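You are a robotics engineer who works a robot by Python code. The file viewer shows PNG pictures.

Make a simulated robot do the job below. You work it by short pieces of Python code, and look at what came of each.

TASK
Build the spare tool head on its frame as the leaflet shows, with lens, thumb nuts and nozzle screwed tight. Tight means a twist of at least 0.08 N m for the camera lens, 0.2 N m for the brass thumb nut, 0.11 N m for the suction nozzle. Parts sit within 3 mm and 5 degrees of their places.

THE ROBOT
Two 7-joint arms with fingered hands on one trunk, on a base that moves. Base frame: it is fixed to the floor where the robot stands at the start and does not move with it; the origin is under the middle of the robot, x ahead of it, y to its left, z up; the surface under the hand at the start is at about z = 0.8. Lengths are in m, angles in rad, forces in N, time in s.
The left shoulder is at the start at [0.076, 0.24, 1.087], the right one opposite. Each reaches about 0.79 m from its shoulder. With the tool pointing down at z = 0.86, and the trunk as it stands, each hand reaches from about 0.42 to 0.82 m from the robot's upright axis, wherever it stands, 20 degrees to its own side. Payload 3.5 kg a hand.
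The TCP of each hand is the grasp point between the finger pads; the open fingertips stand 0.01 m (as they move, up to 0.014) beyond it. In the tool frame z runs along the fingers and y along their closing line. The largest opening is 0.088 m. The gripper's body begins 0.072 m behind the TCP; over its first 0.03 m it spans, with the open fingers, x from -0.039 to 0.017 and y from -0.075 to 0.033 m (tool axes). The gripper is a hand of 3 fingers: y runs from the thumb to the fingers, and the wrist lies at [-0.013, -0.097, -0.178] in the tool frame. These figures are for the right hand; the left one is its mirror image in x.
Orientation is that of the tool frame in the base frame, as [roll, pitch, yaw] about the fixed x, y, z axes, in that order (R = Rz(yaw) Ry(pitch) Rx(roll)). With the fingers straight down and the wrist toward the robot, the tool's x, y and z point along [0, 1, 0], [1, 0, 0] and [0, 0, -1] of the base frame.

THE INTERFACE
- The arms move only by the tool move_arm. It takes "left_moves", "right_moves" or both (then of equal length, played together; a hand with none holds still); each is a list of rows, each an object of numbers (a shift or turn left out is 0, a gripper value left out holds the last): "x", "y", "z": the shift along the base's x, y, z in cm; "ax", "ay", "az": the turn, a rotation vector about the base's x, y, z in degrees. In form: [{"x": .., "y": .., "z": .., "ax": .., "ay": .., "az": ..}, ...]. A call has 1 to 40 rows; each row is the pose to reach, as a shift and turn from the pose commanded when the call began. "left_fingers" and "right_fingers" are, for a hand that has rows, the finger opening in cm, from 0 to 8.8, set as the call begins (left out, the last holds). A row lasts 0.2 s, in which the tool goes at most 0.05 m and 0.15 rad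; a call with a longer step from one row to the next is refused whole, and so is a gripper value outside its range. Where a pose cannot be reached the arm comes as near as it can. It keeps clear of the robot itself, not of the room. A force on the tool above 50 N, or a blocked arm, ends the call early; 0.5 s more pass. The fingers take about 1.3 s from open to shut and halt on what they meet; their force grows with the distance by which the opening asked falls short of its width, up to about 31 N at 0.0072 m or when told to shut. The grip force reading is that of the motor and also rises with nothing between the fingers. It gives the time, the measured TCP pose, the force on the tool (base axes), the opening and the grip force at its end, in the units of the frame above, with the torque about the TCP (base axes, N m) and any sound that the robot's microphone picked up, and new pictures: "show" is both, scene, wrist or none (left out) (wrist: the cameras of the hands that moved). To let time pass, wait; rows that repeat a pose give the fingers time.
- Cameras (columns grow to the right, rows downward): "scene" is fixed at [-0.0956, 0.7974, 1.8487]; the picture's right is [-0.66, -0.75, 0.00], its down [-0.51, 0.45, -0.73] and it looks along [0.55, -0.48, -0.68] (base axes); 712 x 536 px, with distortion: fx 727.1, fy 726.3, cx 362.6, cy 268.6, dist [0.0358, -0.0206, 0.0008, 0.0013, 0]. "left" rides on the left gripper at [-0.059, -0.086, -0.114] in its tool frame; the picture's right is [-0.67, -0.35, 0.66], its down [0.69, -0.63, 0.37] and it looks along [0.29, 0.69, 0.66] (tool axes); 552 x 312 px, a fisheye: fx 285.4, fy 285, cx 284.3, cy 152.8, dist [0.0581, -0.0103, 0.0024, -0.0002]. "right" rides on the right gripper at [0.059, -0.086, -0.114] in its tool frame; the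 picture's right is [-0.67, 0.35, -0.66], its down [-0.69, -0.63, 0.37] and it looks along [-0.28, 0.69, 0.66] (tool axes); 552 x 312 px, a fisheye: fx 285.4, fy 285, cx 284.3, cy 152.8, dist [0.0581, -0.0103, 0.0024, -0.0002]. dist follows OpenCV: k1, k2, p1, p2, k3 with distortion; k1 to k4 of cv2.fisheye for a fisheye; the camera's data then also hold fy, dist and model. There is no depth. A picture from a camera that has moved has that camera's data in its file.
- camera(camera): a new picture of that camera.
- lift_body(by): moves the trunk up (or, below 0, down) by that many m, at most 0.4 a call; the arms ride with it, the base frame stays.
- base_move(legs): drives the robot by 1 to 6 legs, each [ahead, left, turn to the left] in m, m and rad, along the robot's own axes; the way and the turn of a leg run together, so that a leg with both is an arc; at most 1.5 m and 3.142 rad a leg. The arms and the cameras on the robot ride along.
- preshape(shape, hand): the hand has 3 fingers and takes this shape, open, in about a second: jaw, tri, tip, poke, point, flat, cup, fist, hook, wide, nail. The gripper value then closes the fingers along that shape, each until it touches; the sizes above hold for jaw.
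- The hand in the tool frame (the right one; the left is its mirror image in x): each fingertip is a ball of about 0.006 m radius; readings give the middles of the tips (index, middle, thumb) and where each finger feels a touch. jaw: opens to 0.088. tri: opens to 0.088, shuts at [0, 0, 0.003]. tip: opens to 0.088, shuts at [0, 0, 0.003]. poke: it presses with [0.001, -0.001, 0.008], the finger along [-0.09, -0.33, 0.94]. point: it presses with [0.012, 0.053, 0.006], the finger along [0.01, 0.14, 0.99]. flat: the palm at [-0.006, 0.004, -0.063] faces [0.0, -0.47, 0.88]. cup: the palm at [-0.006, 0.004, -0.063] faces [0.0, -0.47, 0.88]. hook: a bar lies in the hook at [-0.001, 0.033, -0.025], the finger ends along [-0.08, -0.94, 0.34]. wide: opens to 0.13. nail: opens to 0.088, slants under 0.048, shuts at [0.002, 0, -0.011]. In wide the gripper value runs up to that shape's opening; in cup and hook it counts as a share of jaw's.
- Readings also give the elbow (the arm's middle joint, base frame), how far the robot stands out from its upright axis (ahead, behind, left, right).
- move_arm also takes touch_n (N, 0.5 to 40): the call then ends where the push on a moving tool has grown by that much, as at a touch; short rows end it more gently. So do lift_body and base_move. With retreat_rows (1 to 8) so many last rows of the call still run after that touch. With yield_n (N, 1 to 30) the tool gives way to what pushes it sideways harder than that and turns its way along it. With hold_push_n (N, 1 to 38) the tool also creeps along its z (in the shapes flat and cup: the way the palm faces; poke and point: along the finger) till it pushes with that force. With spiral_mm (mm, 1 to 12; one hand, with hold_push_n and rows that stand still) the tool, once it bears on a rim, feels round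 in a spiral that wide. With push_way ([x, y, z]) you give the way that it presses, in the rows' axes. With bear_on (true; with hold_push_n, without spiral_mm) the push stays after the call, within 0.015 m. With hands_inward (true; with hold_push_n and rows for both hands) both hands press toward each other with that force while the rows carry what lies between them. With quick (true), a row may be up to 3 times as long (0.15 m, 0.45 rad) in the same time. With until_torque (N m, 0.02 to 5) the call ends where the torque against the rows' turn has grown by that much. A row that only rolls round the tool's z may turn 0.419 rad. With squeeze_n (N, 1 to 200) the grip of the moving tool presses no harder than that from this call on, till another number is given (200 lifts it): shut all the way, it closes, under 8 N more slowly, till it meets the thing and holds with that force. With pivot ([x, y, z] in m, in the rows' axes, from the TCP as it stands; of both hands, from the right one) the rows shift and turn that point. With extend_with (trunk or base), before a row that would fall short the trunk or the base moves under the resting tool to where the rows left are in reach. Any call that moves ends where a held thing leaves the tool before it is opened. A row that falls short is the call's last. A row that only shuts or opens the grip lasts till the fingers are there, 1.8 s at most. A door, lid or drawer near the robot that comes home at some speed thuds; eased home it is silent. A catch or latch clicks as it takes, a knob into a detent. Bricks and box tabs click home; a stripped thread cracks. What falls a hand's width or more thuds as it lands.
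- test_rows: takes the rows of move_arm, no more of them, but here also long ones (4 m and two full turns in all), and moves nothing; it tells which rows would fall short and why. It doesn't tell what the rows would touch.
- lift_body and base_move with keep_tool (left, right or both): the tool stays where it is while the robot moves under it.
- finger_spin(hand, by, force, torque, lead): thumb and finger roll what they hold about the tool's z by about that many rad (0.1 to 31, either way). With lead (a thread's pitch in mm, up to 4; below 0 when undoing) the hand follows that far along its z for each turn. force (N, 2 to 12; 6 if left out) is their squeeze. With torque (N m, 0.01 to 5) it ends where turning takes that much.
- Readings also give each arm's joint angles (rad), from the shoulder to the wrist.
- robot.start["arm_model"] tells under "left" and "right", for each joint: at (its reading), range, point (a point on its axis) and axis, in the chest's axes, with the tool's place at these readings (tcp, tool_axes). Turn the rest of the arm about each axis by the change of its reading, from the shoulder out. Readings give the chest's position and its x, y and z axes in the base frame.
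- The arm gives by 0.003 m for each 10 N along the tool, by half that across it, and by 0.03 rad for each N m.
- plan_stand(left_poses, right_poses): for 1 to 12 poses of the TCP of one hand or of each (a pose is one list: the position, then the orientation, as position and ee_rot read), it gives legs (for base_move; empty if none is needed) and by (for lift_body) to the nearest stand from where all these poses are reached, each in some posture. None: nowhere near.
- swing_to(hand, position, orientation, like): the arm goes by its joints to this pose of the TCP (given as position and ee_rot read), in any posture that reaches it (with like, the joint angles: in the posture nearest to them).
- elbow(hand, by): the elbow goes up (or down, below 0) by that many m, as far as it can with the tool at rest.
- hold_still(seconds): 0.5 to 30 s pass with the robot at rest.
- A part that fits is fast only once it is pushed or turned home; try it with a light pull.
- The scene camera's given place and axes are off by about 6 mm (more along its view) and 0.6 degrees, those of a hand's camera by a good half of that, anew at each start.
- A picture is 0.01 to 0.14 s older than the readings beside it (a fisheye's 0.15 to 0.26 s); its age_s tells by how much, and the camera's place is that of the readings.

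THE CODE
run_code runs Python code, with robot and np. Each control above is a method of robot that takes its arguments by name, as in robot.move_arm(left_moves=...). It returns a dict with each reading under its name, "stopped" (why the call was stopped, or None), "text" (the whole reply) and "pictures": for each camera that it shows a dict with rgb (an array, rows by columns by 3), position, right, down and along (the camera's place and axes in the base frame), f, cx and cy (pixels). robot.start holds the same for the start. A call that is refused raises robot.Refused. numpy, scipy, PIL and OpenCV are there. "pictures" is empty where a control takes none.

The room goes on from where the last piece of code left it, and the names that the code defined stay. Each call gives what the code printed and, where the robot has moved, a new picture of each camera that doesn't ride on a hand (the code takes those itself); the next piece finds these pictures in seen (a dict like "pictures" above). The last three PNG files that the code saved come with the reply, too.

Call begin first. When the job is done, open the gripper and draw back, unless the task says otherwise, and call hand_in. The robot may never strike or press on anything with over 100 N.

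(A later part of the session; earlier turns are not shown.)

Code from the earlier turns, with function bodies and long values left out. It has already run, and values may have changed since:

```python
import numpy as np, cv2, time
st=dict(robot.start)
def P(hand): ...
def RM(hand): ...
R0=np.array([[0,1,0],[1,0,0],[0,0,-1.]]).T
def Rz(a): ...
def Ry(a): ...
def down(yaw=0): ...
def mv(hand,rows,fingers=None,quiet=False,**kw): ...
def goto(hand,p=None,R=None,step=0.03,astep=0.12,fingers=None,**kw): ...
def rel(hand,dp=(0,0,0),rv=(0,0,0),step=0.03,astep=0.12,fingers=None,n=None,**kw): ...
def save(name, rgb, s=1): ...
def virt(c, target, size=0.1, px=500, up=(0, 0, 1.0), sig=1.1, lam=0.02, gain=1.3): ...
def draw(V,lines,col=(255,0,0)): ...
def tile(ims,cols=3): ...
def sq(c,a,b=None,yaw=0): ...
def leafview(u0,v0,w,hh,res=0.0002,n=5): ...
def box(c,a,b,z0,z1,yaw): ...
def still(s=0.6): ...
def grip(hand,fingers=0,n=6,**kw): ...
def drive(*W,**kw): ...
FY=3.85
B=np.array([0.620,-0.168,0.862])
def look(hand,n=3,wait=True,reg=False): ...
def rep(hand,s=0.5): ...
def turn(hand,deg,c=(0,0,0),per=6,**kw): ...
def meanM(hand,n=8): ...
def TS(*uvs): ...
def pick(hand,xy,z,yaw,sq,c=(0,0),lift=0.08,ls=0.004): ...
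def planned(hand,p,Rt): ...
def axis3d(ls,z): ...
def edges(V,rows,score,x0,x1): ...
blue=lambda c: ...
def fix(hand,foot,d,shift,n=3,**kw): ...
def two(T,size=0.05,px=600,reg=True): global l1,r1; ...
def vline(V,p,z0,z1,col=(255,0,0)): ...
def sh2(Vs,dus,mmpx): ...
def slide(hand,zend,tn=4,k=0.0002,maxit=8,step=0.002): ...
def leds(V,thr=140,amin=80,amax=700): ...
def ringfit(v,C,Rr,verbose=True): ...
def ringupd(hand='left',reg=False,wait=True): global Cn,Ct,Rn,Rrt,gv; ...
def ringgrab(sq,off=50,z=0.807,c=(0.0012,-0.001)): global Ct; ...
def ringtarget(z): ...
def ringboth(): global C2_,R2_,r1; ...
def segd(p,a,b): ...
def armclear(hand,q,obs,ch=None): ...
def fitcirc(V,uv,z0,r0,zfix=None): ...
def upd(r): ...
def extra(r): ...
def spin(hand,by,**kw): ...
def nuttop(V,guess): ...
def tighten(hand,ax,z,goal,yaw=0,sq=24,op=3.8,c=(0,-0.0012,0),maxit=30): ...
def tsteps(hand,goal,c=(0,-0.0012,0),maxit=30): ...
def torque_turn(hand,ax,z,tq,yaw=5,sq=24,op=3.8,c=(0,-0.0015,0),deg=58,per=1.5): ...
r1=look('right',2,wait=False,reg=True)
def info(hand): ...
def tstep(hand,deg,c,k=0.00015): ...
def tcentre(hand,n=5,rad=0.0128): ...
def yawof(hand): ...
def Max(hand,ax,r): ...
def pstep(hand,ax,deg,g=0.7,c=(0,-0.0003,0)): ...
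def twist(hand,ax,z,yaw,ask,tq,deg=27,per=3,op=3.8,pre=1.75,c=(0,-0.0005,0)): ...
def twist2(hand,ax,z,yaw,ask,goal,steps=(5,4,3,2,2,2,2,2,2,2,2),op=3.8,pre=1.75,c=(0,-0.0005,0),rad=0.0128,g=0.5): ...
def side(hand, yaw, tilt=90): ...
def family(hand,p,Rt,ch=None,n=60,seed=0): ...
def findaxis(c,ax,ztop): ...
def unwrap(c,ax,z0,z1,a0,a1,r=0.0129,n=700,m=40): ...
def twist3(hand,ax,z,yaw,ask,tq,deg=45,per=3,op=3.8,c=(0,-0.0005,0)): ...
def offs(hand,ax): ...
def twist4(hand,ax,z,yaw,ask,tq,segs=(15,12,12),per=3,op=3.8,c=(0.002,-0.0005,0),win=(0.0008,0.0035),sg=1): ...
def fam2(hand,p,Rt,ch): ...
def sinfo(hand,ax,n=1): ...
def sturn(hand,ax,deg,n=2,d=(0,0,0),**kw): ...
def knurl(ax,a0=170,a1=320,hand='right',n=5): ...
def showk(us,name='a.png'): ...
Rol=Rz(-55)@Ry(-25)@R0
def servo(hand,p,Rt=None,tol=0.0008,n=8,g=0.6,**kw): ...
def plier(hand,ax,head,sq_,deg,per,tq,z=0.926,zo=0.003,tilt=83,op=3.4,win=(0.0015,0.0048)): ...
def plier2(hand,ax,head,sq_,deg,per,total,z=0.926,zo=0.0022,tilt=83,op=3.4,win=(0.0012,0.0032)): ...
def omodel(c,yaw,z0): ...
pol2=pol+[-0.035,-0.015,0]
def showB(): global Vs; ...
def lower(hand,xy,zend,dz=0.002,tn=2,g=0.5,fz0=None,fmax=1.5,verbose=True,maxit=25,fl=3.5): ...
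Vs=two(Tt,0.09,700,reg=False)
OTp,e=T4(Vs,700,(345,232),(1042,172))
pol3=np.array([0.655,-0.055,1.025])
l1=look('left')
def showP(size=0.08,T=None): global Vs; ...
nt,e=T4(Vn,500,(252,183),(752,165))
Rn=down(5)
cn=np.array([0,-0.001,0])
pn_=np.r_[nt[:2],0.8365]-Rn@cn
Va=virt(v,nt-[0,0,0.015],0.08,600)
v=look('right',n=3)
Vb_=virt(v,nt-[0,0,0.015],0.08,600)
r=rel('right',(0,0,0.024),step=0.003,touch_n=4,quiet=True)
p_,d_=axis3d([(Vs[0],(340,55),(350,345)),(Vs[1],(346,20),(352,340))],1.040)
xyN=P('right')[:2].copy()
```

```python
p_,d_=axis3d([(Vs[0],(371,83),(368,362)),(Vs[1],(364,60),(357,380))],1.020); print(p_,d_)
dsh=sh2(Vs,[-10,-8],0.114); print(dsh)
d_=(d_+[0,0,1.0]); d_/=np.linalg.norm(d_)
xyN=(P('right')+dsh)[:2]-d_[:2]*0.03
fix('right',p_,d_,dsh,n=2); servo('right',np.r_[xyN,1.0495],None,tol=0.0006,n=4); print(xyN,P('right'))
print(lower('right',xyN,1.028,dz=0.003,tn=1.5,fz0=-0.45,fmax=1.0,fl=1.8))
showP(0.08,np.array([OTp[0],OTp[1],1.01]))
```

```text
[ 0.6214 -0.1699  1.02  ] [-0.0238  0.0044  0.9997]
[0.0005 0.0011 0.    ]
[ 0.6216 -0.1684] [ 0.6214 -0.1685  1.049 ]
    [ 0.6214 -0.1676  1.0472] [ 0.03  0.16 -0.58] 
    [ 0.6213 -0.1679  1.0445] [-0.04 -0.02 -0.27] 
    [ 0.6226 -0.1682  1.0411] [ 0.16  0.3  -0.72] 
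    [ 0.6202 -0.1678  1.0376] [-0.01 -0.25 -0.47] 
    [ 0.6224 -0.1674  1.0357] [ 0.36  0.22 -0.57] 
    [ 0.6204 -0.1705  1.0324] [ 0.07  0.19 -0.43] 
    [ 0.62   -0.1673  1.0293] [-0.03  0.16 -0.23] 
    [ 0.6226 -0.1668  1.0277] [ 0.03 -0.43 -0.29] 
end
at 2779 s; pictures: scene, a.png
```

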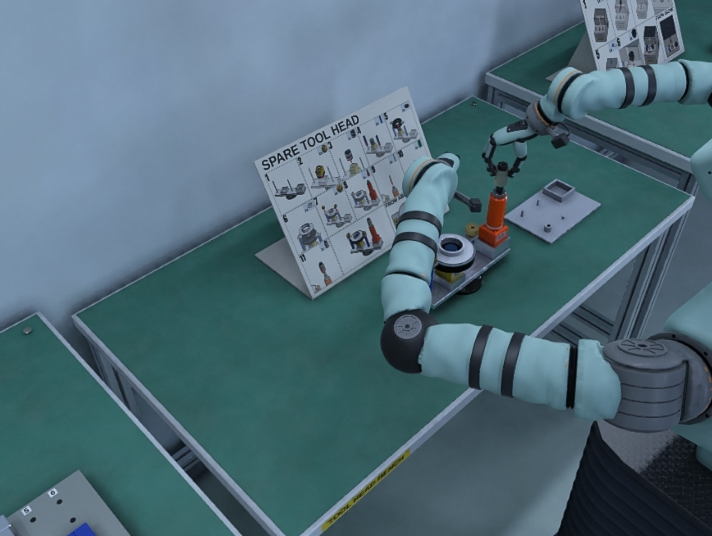

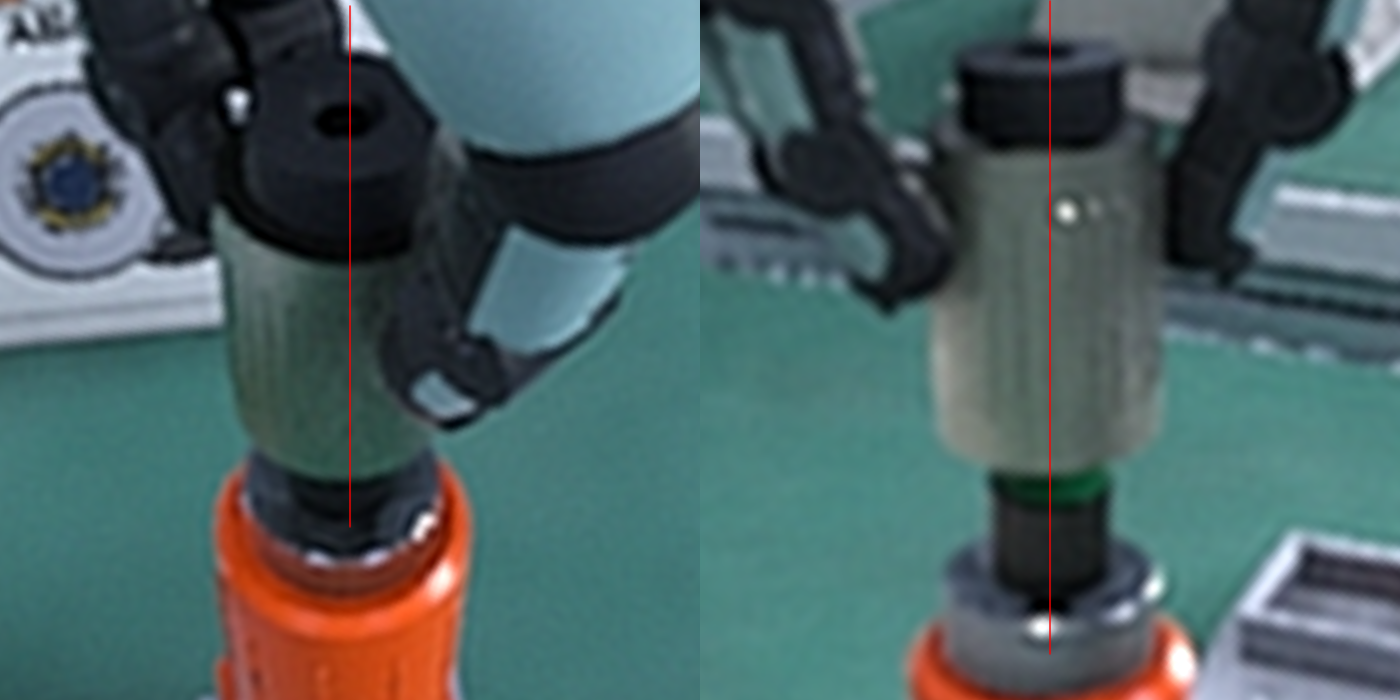

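```python
xyN=np.array([0.6218,-0.1675])
print(lower('right',xyN,1.006,dz=0.002,tn=1.8,fz0=-0.45,fmax=1.3,fl=2.2))
showP(0.08,np.array([OTp[0],OTp[1],1.01]))
```

```text
[ 0.6223 -0.169   1.0262] [-0.32  0.1  -0.09] 
    [ 0.6209 -0.1685  1.0227] [ 0.03 -0.28 -0.69] 
    [ 0.6214 -0.1681  1.0204] [-0.06  0.42 -0.42] 
    [ 0.6226 -0.1676  1.0189] [-0.49 -0.11 -0.46] 
    [ 0.6235 -0.167   1.0178] [-0.18 -0.44 -0.2 ] 
    [ 0.6217 -0.1684  1.0168] [-0.25  0.05 -0.68] 
    [ 0.6216 -0.1672  1.013 ] [-0.2  -0.32 -0.71] 
    [ 0.6213 -0.168   1.0136] [1.   0.22 0.14] STOP
    [ 0.6213 -0.1682  1.0134] [ 0.6  -0.16  0.4 ] STOP
touch
at 2793 s; pictures: scene, a.png
```

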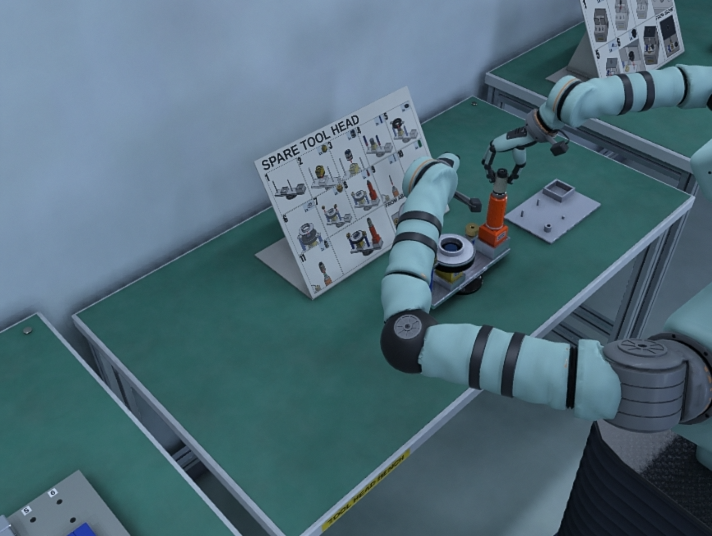

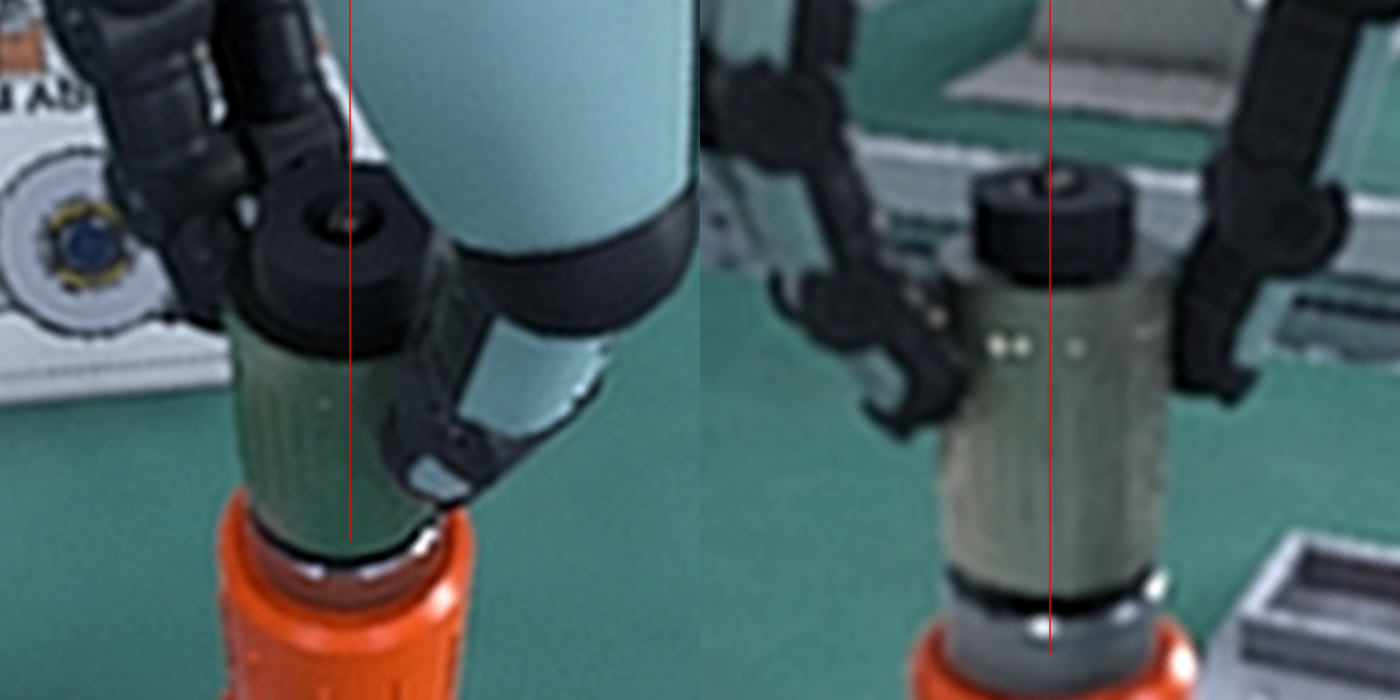

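```python
pol4=pol3+[0.005,0.03,-0.02]
goto('left',pol4,Rol,step=0.01,quiet=True)
mv('right',[dict(x=0)]*5,hold_push_n=3,quiet=True); rep('right')
w,w2=tcentre('right',3,rad=0.0128); NZ=(w+w2)/2
cz=RM('right').T@np.r_[NZ-P('right')[:2],0]; print(cz)
r=turn('right',-50,(cz[0],cz[1],0),per=4,hold_push_n=3,until_torque=0.08); rep('right'); print(st['right_joint angles'])
r=rel('right',(0,0,0.003),step=0.0006,touch_n=5.5,quiet=True); print(r['stopped']); rep('right')
showP(0.08,np.array([OTp[0],OTp[1],1.0]))
```

```text
right p=[ 0.6218 -0.1696  1.0126] yaw=30.3 tilt=[-0.0018  0.0221] F=[1.0, -0.9, 3.7] Fm=[0.76, -0.21, 2.8] M=[-0.01, -0.02, 0.0] w=0.0194 g=8.1
  touch [[6.0, 13.0, 3.0], [-6.1, 11.8, 2.8], [-0.1, -11.7, 1.7]] c [1.  1.1] world [ 0.6223 -0.1683] | tips c [ 1.5  1.  16.7] [ 0.622 -0.168] F [1.05, -0.75, 3.29] g 7.3
[0.0012 0.001  0.    ]
turn -50 M [0.01, -0.03, 0.03] F [1.1, -1.3, 2.1] stop None []
  right p=[ 0.6195 -0.1672  1.0131] yaw=-20.1 tilt=[0.0156 0.0177] F=[0.6, -0.7, 3.8] Fm=[1.02, -0.74, 3.03] M=[-0.03, -0.03, -0.04] w=0.0185 g=7.6
[2.164, 0.815, -1.717, 1.656, 1.826, -1.58, 2.157]
None
  right p=[ 0.6208 -0.1677  1.0146] yaw=-20.1 tilt=[0.0147 0.0181] F=[-1.4, 0.0, -3.6] Fm=[-0.19, -0.47, -2.78] M=[-0.03, 0.01, 0.02] w=0.0185 g=7.9
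at 2803 s; pictures: scene, a.png
```

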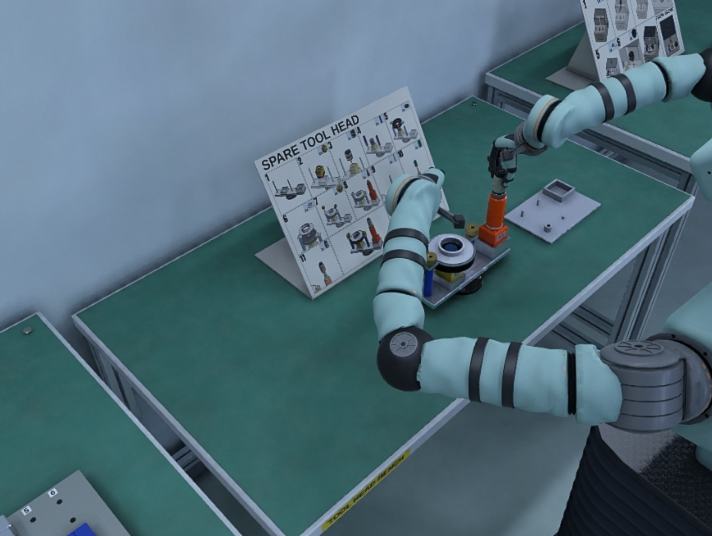

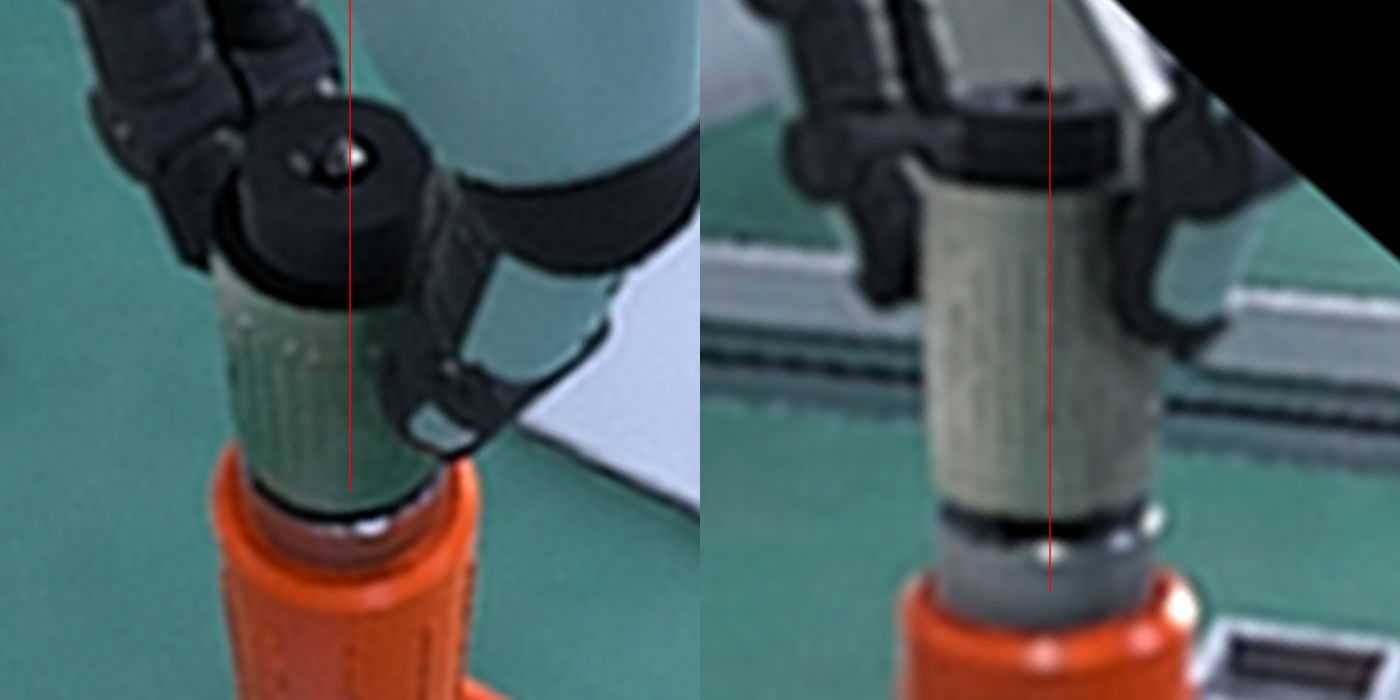

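```python
r=rel('right',(0,0,-0.002),n=2,quiet=True)
grip('right',3.9,n=5,quiet=True); rep('right')
NZ=np.array([0.6216,-0.168])
rel('right',(0,0,0.04),step=0.008,quiet=True,touch_n=3)
goto('right',np.r_[NZ,1.055],down(20),astep=0.1,quiet=True)
upd(robot.preshape(shape='tip',hand='right')); grip('right',3.9,n=4,quiet=True)
showP(0.08,np.array([OTp[0],OTp[1],1.0])); Vz0=Vs
servo('right',np.r_[NZ,1.0105],down(20),tol=0.0008,step=0.005,touch_n=3); print(P('right'),st['right_joint angles'])
r=spin('right',6,force=6,torque=0.08,lead=1.0)
Vs=two(np.array([OTp[0],OTp[1],1.0]),0.08,700,reg=False); save('b.png',tile([vline(V,OTp,0.97,1.06) for V in Vs],2))
```

```text
right p=[ 0.6196 -0.1687  1.0122] yaw=-20.1 tilt=[0.0143 0.0171] F=[-0.4, 0.2, 0.1] Fm=[0.07, -0.34, 0.23] M=[0.0, -0.01, -0.01] w=0.0363 g=0.1
[ 0.6212 -0.1676  1.011 ] [1.922, 0.977, -1.445, 1.702, 1.702, -1.251, 1.251]
spin 6 dt 23.1 stop None ['fingers rolled: 6.039', 'strokes: 10']
  right p=[ 0.6211 -0.1676  1.0106] yaw=20.2 tilt=[0.0043 0.0016] F=[-0.6, -0.8, -0.7] Fm=[0.41, -0.03, 0.31] M=[-0.01, -0.01, -0.03] w=0.0307 g=0.1
at 2849 s; pictures: scene, a.png, b.png
```

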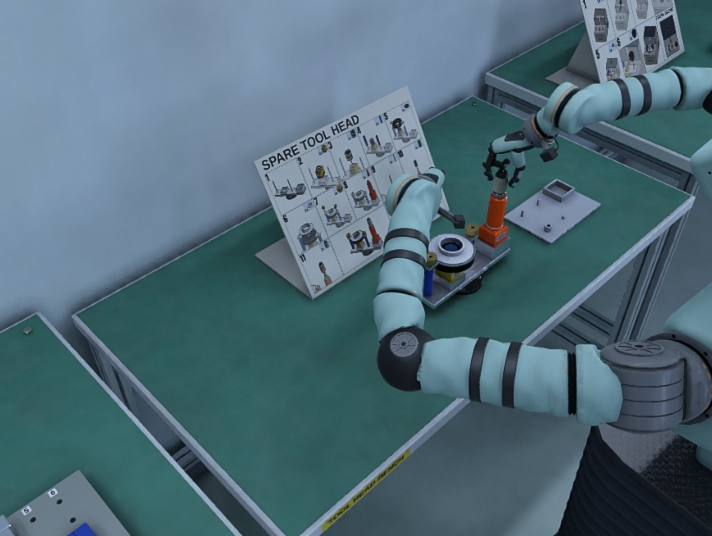

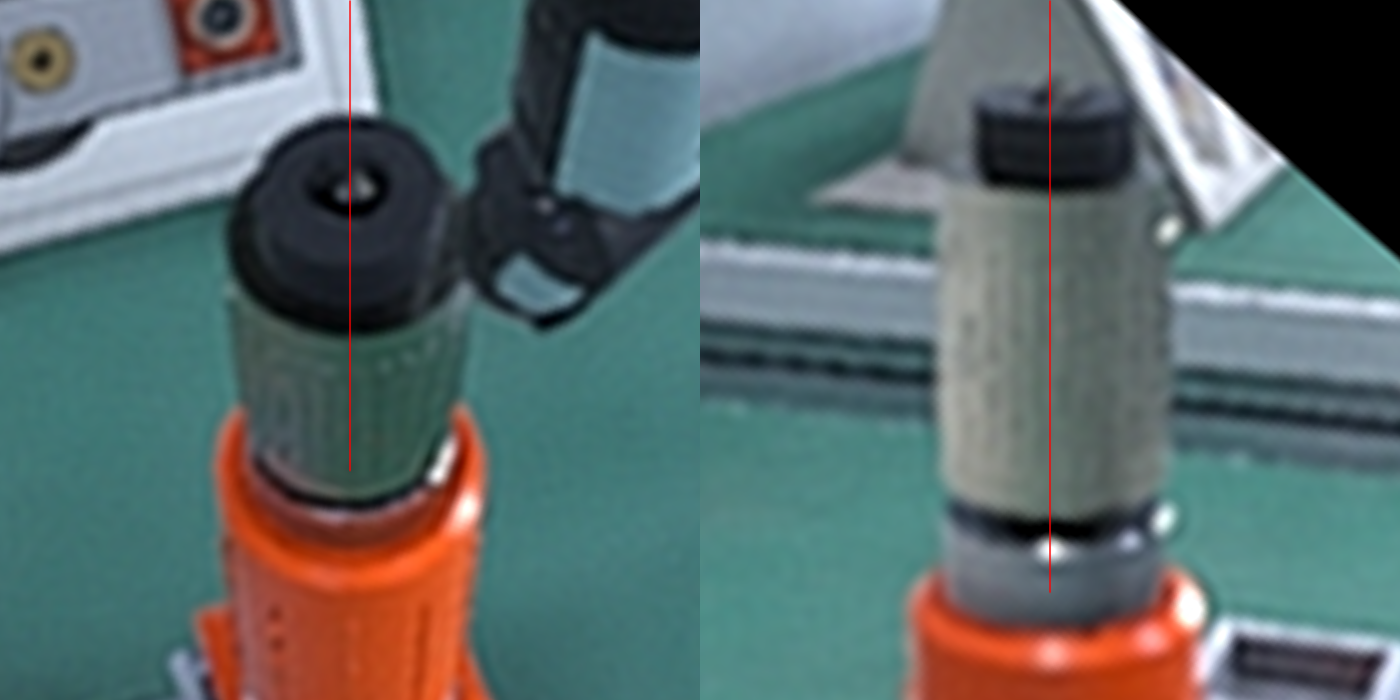

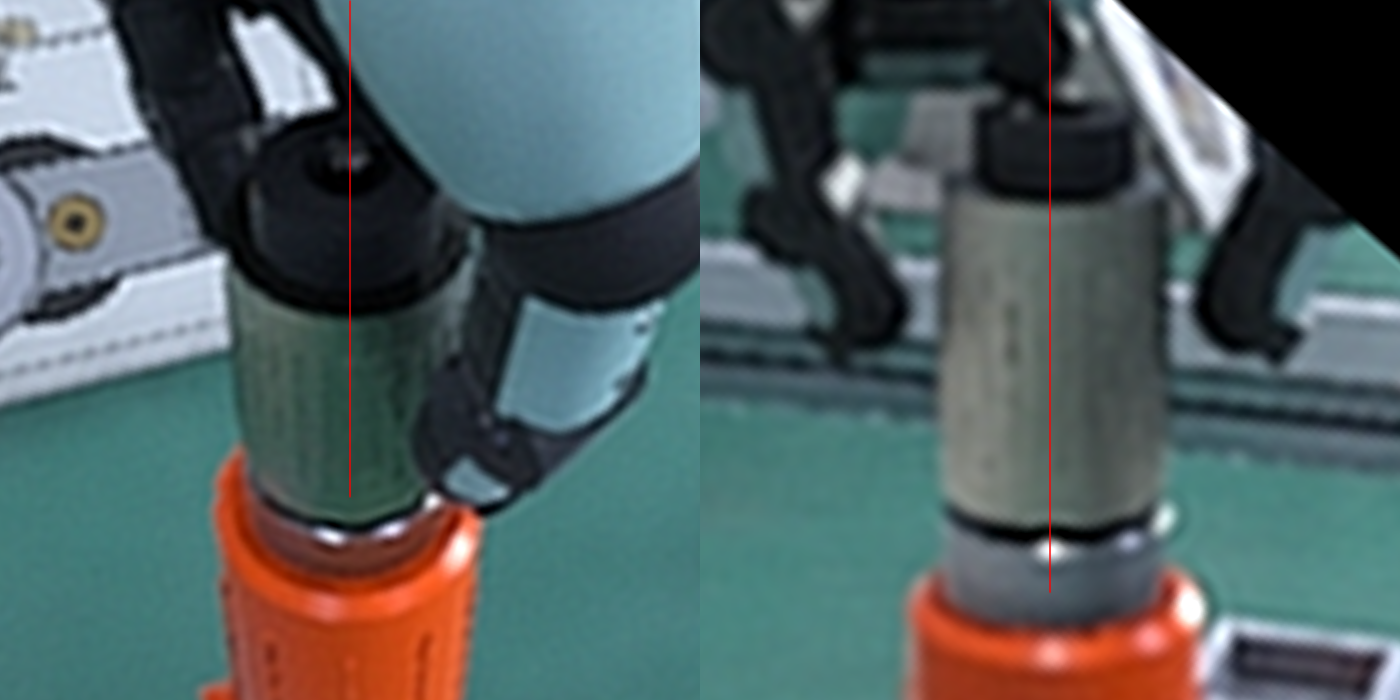

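```python
for k in range(4):
    if P('right')[2]<1.0098 or np.linalg.norm(P('right')[:2]-NZ)>0.0012: servo('right',np.r_[NZ,1.011],down(20),tol=0.0008,n=4)
    r=spin('right',5,force=6,torque=0.08,lead=1.0)
    if r['stopped']: break
Vs=two(np.array([OTp[0],OTp[1],1.0]),0.08,700,reg=False); save('b.png',tile([vline(V,OTp,0.97,1.06) for V in Vs],2))
```

```text
spin 5 dt 18.9 stop None ['fingers rolled: 4.992', 'strokes: 8']
  right p=[ 0.6213 -0.1672  1.008 ] yaw=20.2 tilt=[0.0043 0.0016] F=[0.0, 0.3, 0.7] Fm=[0.08, -0.02, 0.19] M=[-0.01, -0.02, 0.03] w=0.0281 g=0.1
spin 5 dt 18.6 stop None ['fingers rolled: 4.974', 'strokes: 8']
  right p=[ 0.6215 -0.1686  1.0089] yaw=20.2 tilt=[0.0043 0.0016] F=[-0.1, -0.1, 0.0] Fm=[-0.18, -0.12, -0.27] M=[-0.02, 0.0, 0.01] w=0.0291 g=0.0
spin 5 dt 28.8 stop the twist at the wrist rose to the torque asked for ['fingers rolled: 3.892', 'strokes: 7', 'stopped: the twist at the wrist rose to the torque asked for']
  right p=[ 0.6207 -0.1654  1.0101] yaw=-8.6 tilt=[-0.0044  0.0017] F=[-0.5, -0.2, 0.3] Fm=[-0.06, -0.4, -0.17] M=[-0.01, 0.02, -0.02] w=0.0279 g=0.1
at 2926 s; pictures: scene, b.png
```

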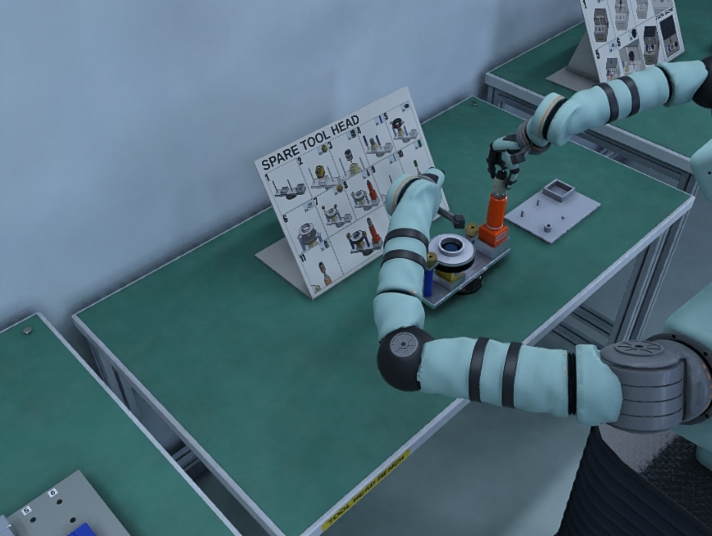

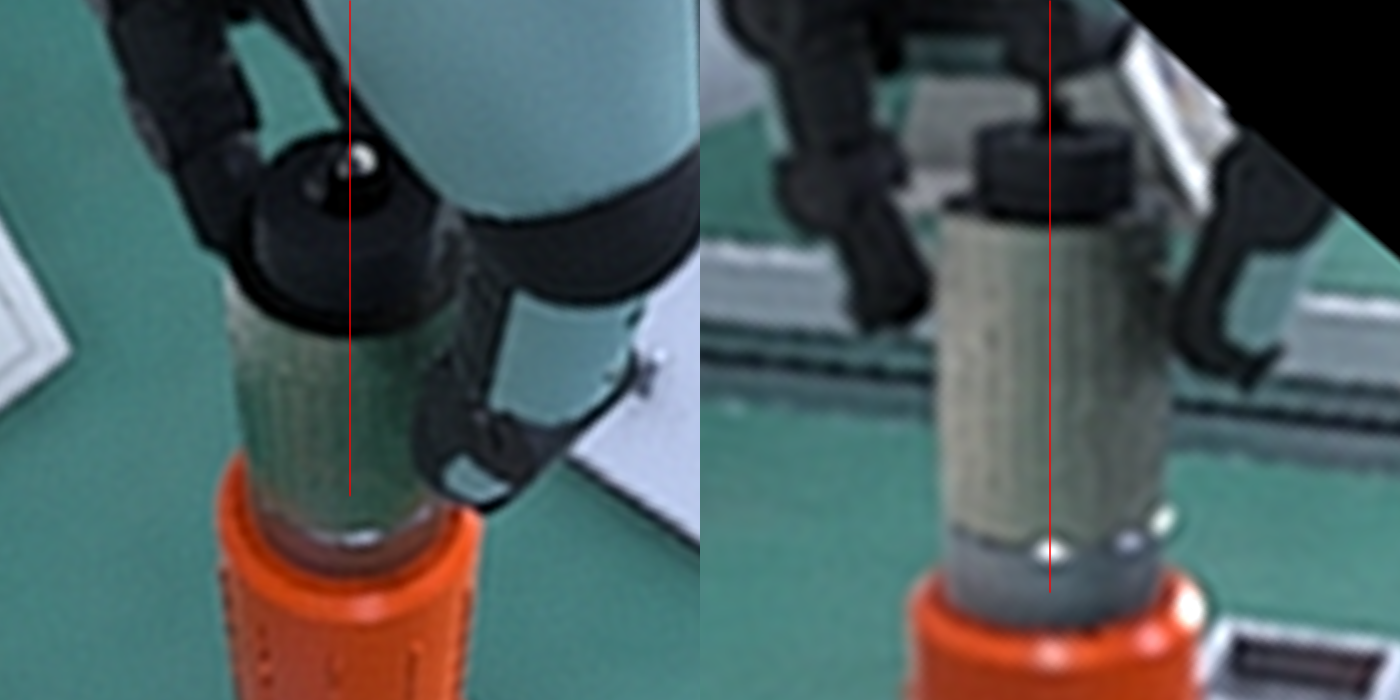

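```python
grip('right',3.9,n=4,quiet=True)
rel('right',(0,0,0.042),step=0.008,quiet=True,touch_n=3)
upd(robot.preshape(shape='tri',hand='right')); grip('right',3.9,n=4,quiet=True)
NZ=np.array([0.6214,-0.1677])
goto('right',np.r_[NZ,1.052],down(30),astep=0.1,quiet=True)
def ntwist(total,sq_=14,deg=36,per=3,z=1.007,yaw=30,hand='right',ax=None):
    ax=NZ if ax is None else ax
    Rt=down(yaw); servo(hand,np.r_[ax,z]-Rt@np.array([0,-0.0003,0]),Rt,tol=0.0009,step=0.005,astep=0.1,touch_n=3)
    grip(hand,0,n=7,quiet=True,squeeze_n=6); grip(hand,0,n=3,quiet=True,squeeze_n=sq_)
    m0=np.mean([Max(hand,ax,still(0.5)) for i in range(3)]); print('  grip',st[hand+'_grasp_force'],'m0',round(m0,3),st[hand+'_mean force'],'off',(offs(hand,ax)*1000).round(1))
    y0=yawof(hand); m=sturn(hand,ax,-deg,n=int(round(deg/per)),until_torque=float(total-m0)); fired=bool(st['stopped'])
    print('   fired',fired,'turned',round(y0-yawof(hand),1),'off',(offs(hand,ax)*1000).round(1),'thumb',st[hand+'_fingertips'][2])
    if st[hand+'_fingertips'][2][1]<-0.008:
        print('   hold',[round(Max(hand,ax,still(0.5)),3) for i in range(2)])
        grip(hand,3.9,n=5,quiet=True)
    else: print('THUMB SLIPPED')
    return fired
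f=ntwist(0.15)
```

```text
grip 14.0 m0 0.007 [0.28, -0.54, 0.43] off [-0.7 -0.6]
  turn -36 M 0.072 [-0.2, 1.4, 1.3] None
   fired False turned 36.0 off [-2.2 -0.6] thumb [0.0008, -0.0159, 0.0019]
   hold [np.float64(0.039), np.float64(0.01)]
at 2954 s; pictures: scene
```

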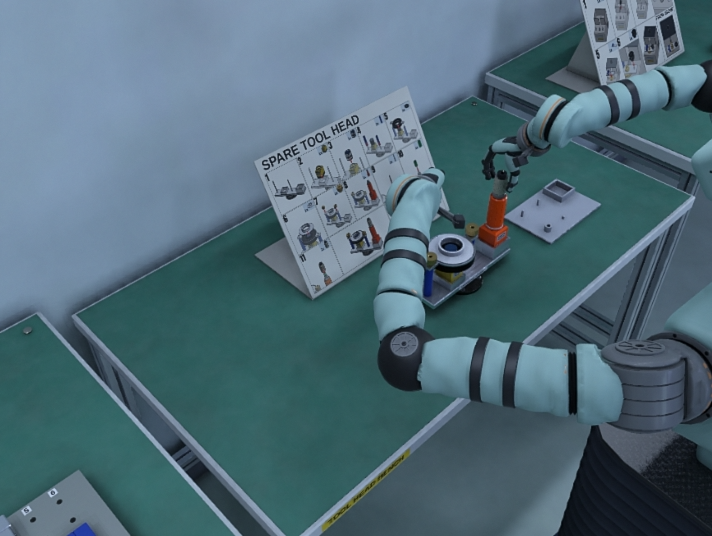

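```python
def nview():
    Rt=down(30); servo('right',np.r_[NZ,1.007]-Rt@np.array([0,-0.0003,0]),Rt,tol=0.0009,step=0.005,astep=0.1,touch_n=3)
    c=look('right',n=5); cl=look('left',n=5,wait=False)
    return [virt(c,np.r_[NZ,1.0],0.05,400,gain=1.8),virt(cl,np.r_[NZ,1.0],0.05,400,gain=1.8)]
NV=[nview()]
for k in range(2):
    f=ntwist(0.15,sq_=16); NV.append(nview())
    if f: break
save('a.png',tile([v[0] for v in NV]+[v[1] for v in NV],len(NV)))
```

```text
grip 11.3 m0 0.007 [0.51, 0.41, -0.05] off [ 0.1 -0.3]
  turn -36 M 0.181 [-1.5, 0.5, -0.2] stopped in row 7 (right hand): the torque grew by the amount asked; the commanded pose is now the measured one
   fired True turned 17.8 off [ 0.6 -1.7] thumb [-0.0016, -0.0171, 0.0021]
   hold [np.float64(0.179), np.float64(0.157)]
at 2983 s; pictures: scene, a.png
```

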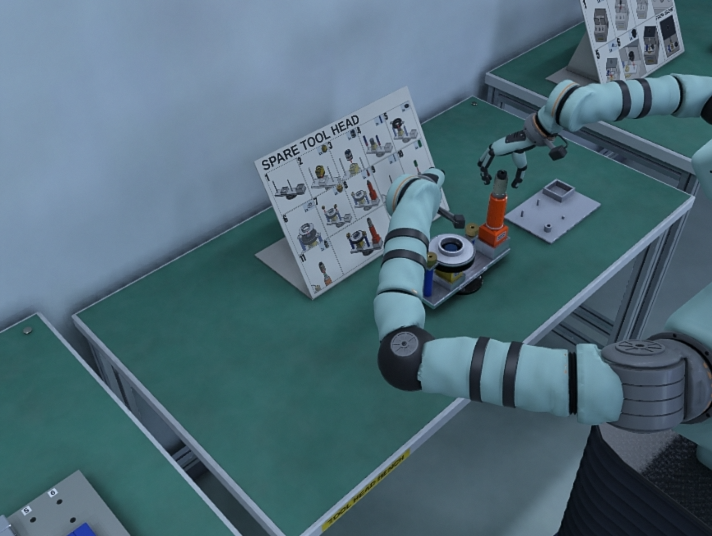

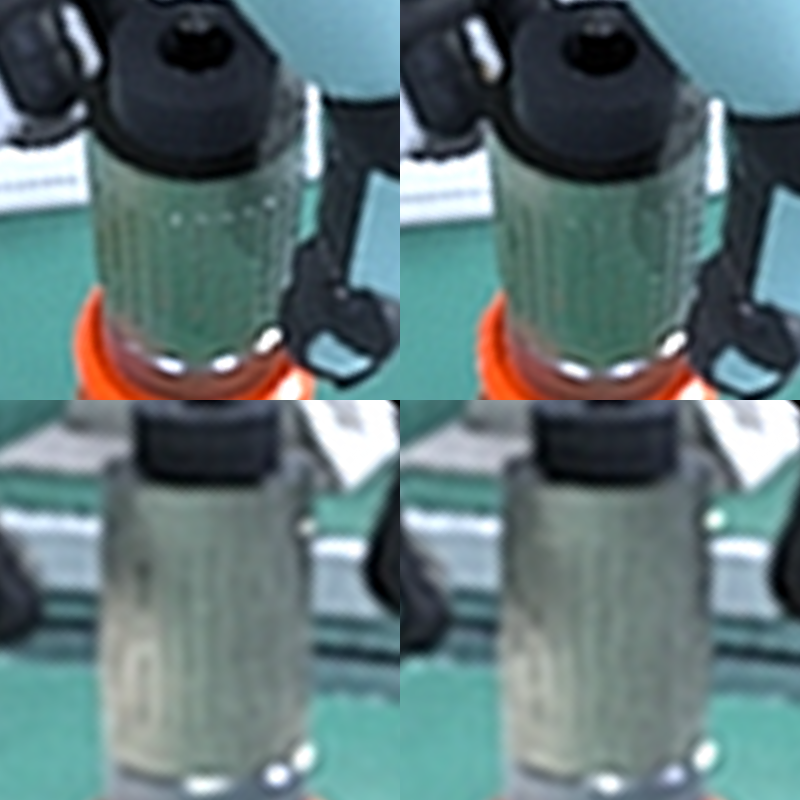

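```python
rel('right',(0,0,0.06),step=0.008,quiet=True,touch_n=3)
goto('right',(0.56,-0.22,1.07),down(35),quiet=True); grip('right',1.5,n=3,quiet=True)
goto('right',(0.555,-0.245,0.96),Rz(50)@Ry(-15)@R0,step=0.015,quiet=True,touch_n=5)
goto('left',pol2+[0,0.01,0.005],Rol,step=0.012,quiet=True,touch_n=5)
Vs=two(np.array(B)+[0,0,0.015],0.10,700,reg=False)
save('a.png',tile([draw(draw(V,[sq(B,0.053,0.053,FY)]),box(B,0.042,0.042,0.862,0.8895,FY),(0,0,255)) for V in Vs],2))
V2=[virt(v,np.array([B[0],B[1],0.94]),0.24,700) for v in (r1,l1)]
save('b.png',tile([vline(V,(0.6207,-0.168),0.83,1.05) for V in V2],2))
```

```text
at 2996 s; pictures: scene, a.png, b.png
```

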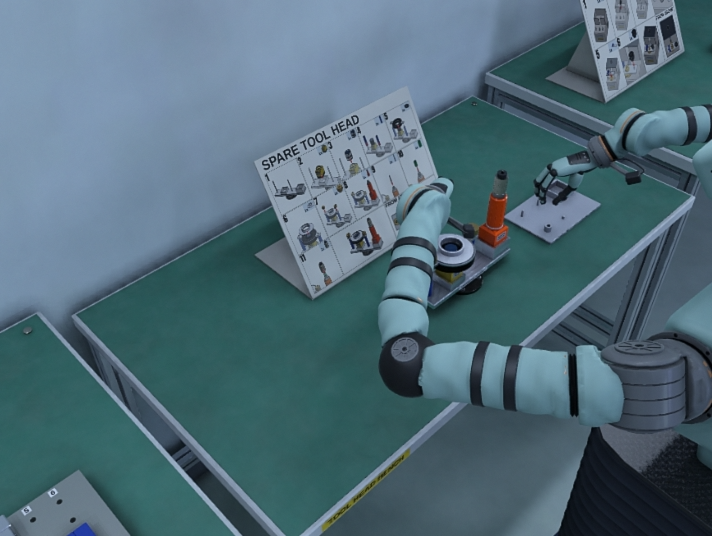

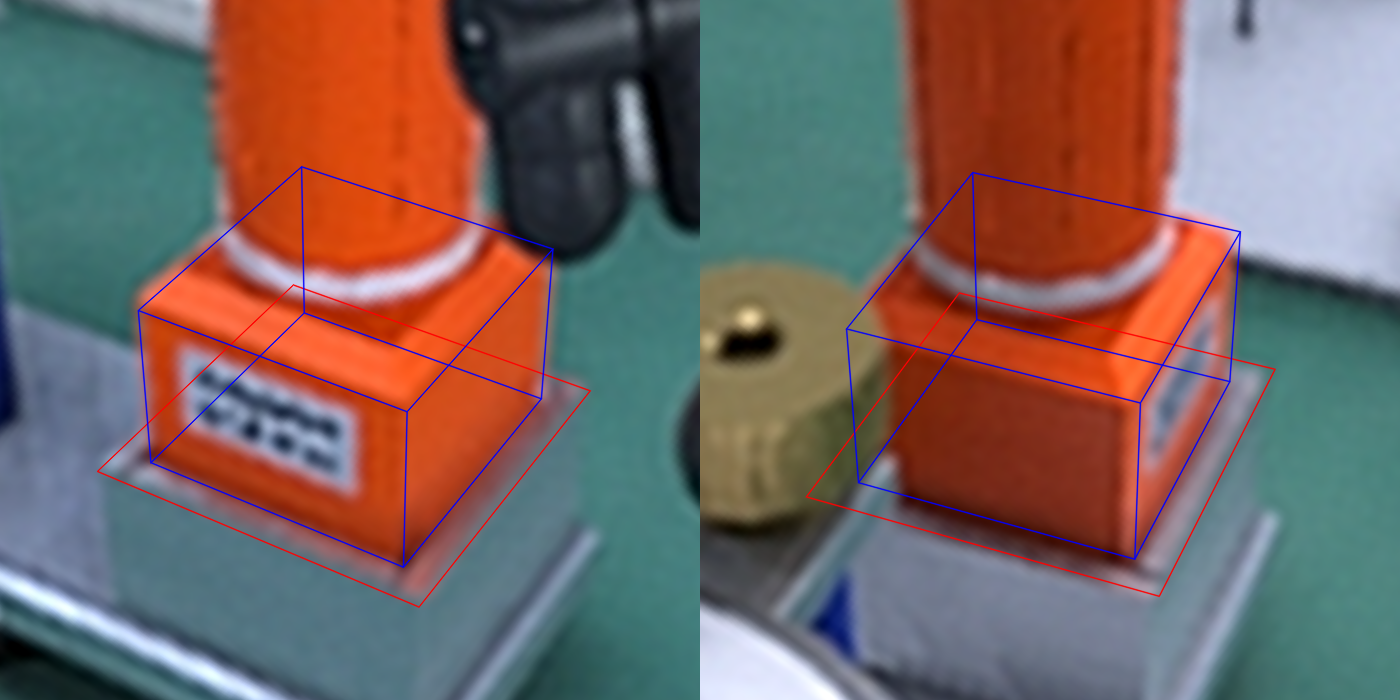

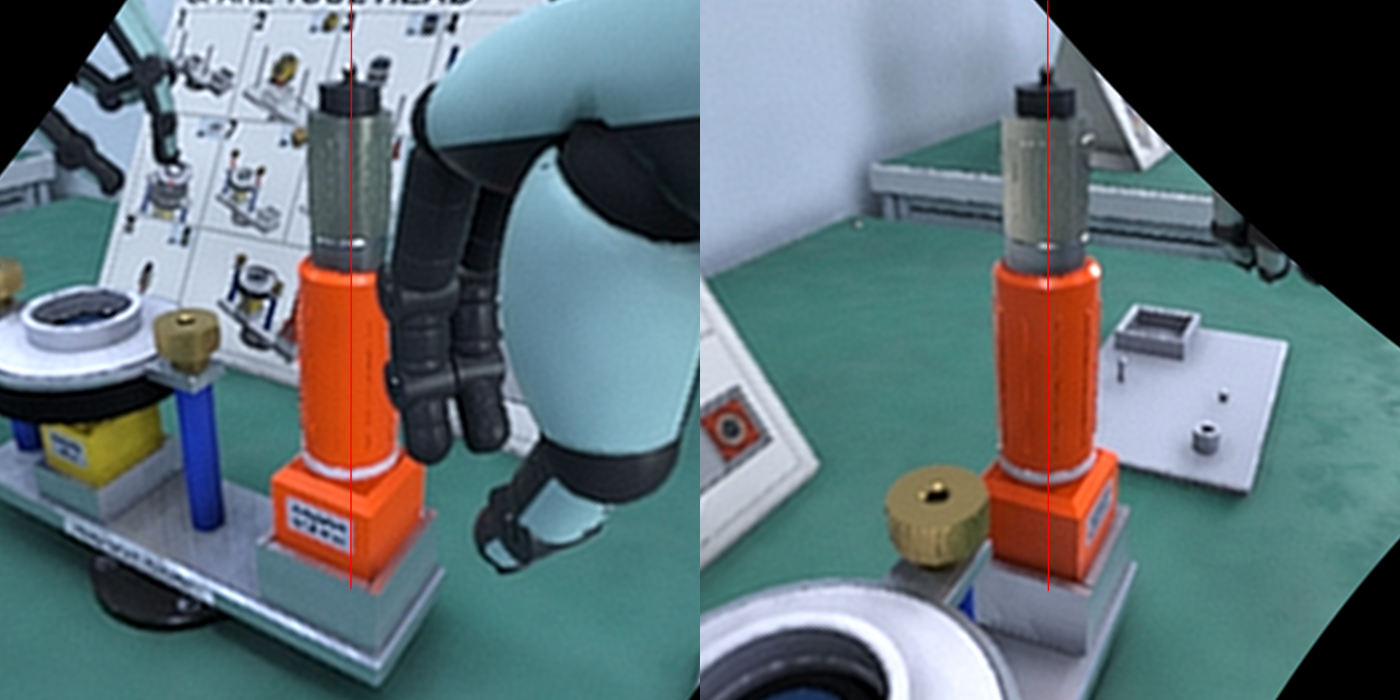

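```python
goto('right',(0.53,-0.30,1.04),down(20),step=0.02,quiet=True)
goto('left',(0.58,0.03,1.03),Rol,step=0.02,quiet=True)
goto('left',(0.50,0.02,0.97),Rz(-45)@Ry(-25)@R0,step=0.015,quiet=True,touch_n=5); va=look('left',n=5)
goto('left',(0.55,-0.02,1.10),Rz(-30)@Ry(10)@R0,step=0.02,quiet=True,touch_n=5); vb=look('left',n=5)
goto('right',(0.50,-0.20,0.97),Rz(50)@Ry(-25)@R0,step=0.015,quiet=True,touch_n=5); vc=look('right',n=5)
Tc=np.array([0.613,-0.05,0.90])
save('a.png',tile([virt(v,Tc,0.28,650) for v in (va,vb,vc)],3))
save('b.png',leafview(0.0,0.2,0.42,0.11,res=0.0003,n=6))
```

```text
at 3017 s; pictures: scene, a.png, b.png
```

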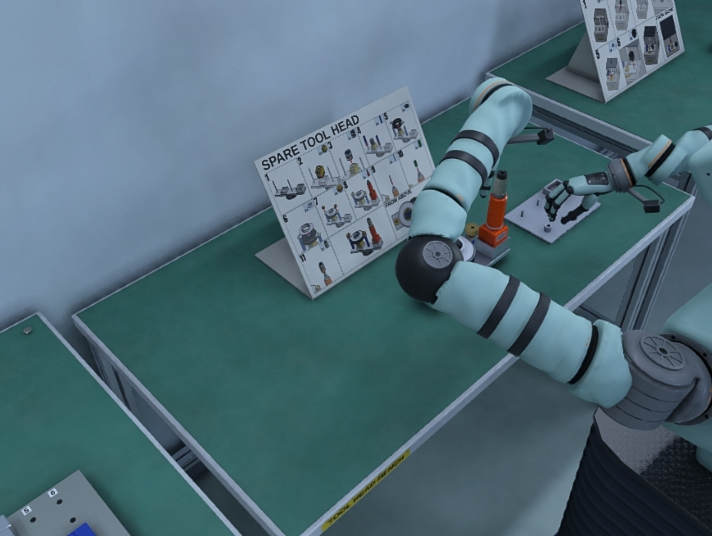

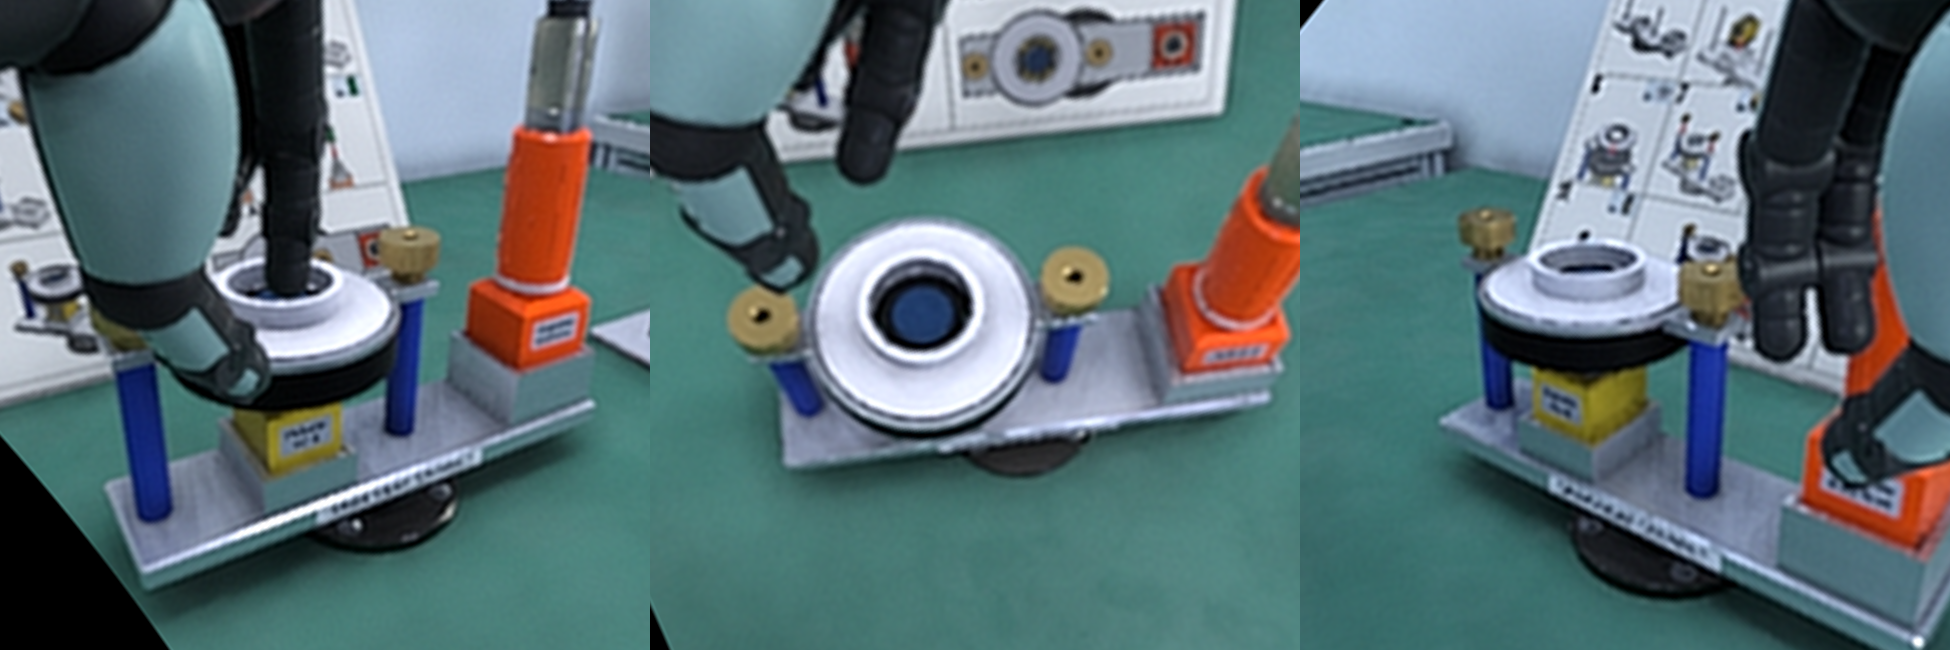

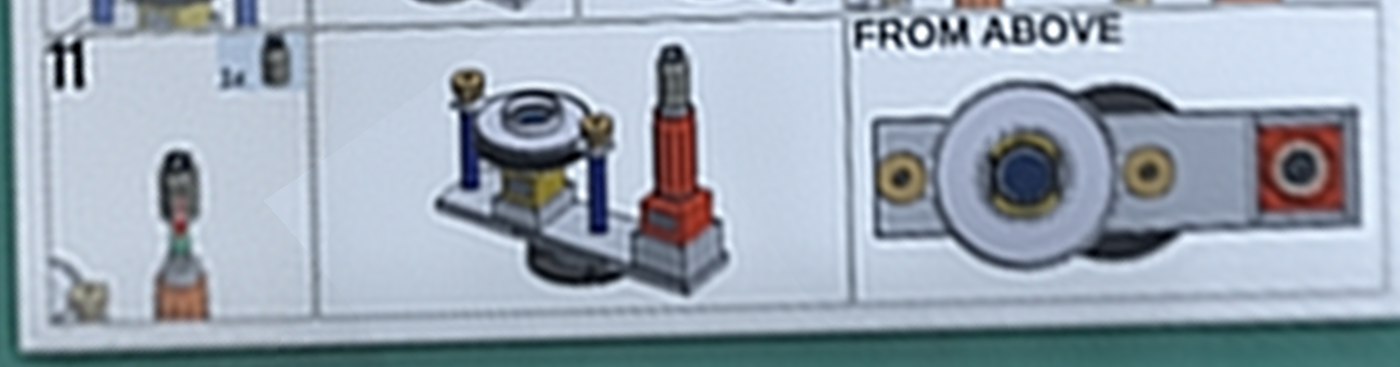

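```python
goto('right',(0.48,-0.33,1.07),down(10),step=0.02,astep=0.1,quiet=True)
goto('left',(0.50,0.20,1.08),down(0),step=0.02,astep=0.1,quiet=True)
upd(robot.preshape(shape='jaw',hand='left')); upd(robot.preshape(shape='jaw',hand='right'))
grip('left',8.0,n=6,quiet=True,squeeze_n=200); grip('right',8.0,n=6,quiet=True,squeeze_n=200)
drive((-0.10,-0.05,0))
still(2); rep('left'); rep('right')
sc=look('scene'); save('a.png',virt(sc,np.array([0.64,-0.12,0.9]),0.75,900)['rgb'])
```

```text
base [-0.1014 -0.0536 -0.01  ] stop None L [0.3699 0.2344 1.0812] R [ 0.3526 -0.2933  1.0687] out [0.531, 0.259, 0.58, 0.571]
  left p=[0.3696 0.2344 1.0813] yaw=-0.0 tilt=[-0.0006 -0.002 ] F=[-0.2, 0.4, 0.4] Fm=[-0.14, -0.07, 0.03] M=[0.0, 0.02, 0.01] w=0.0775 g=0.0
  right p=[ 0.3524 -0.2933  1.0688] yaw=10.4 tilt=[0.0018 0.0044] F=[0.0, 0.2, -0.2] Fm=[-0.19, -0.14, 0.25] M=[-0.02, 0.04, 0.0] w=0.0787 g=0.1
at 3034 s; pictures: scene, a.png
```

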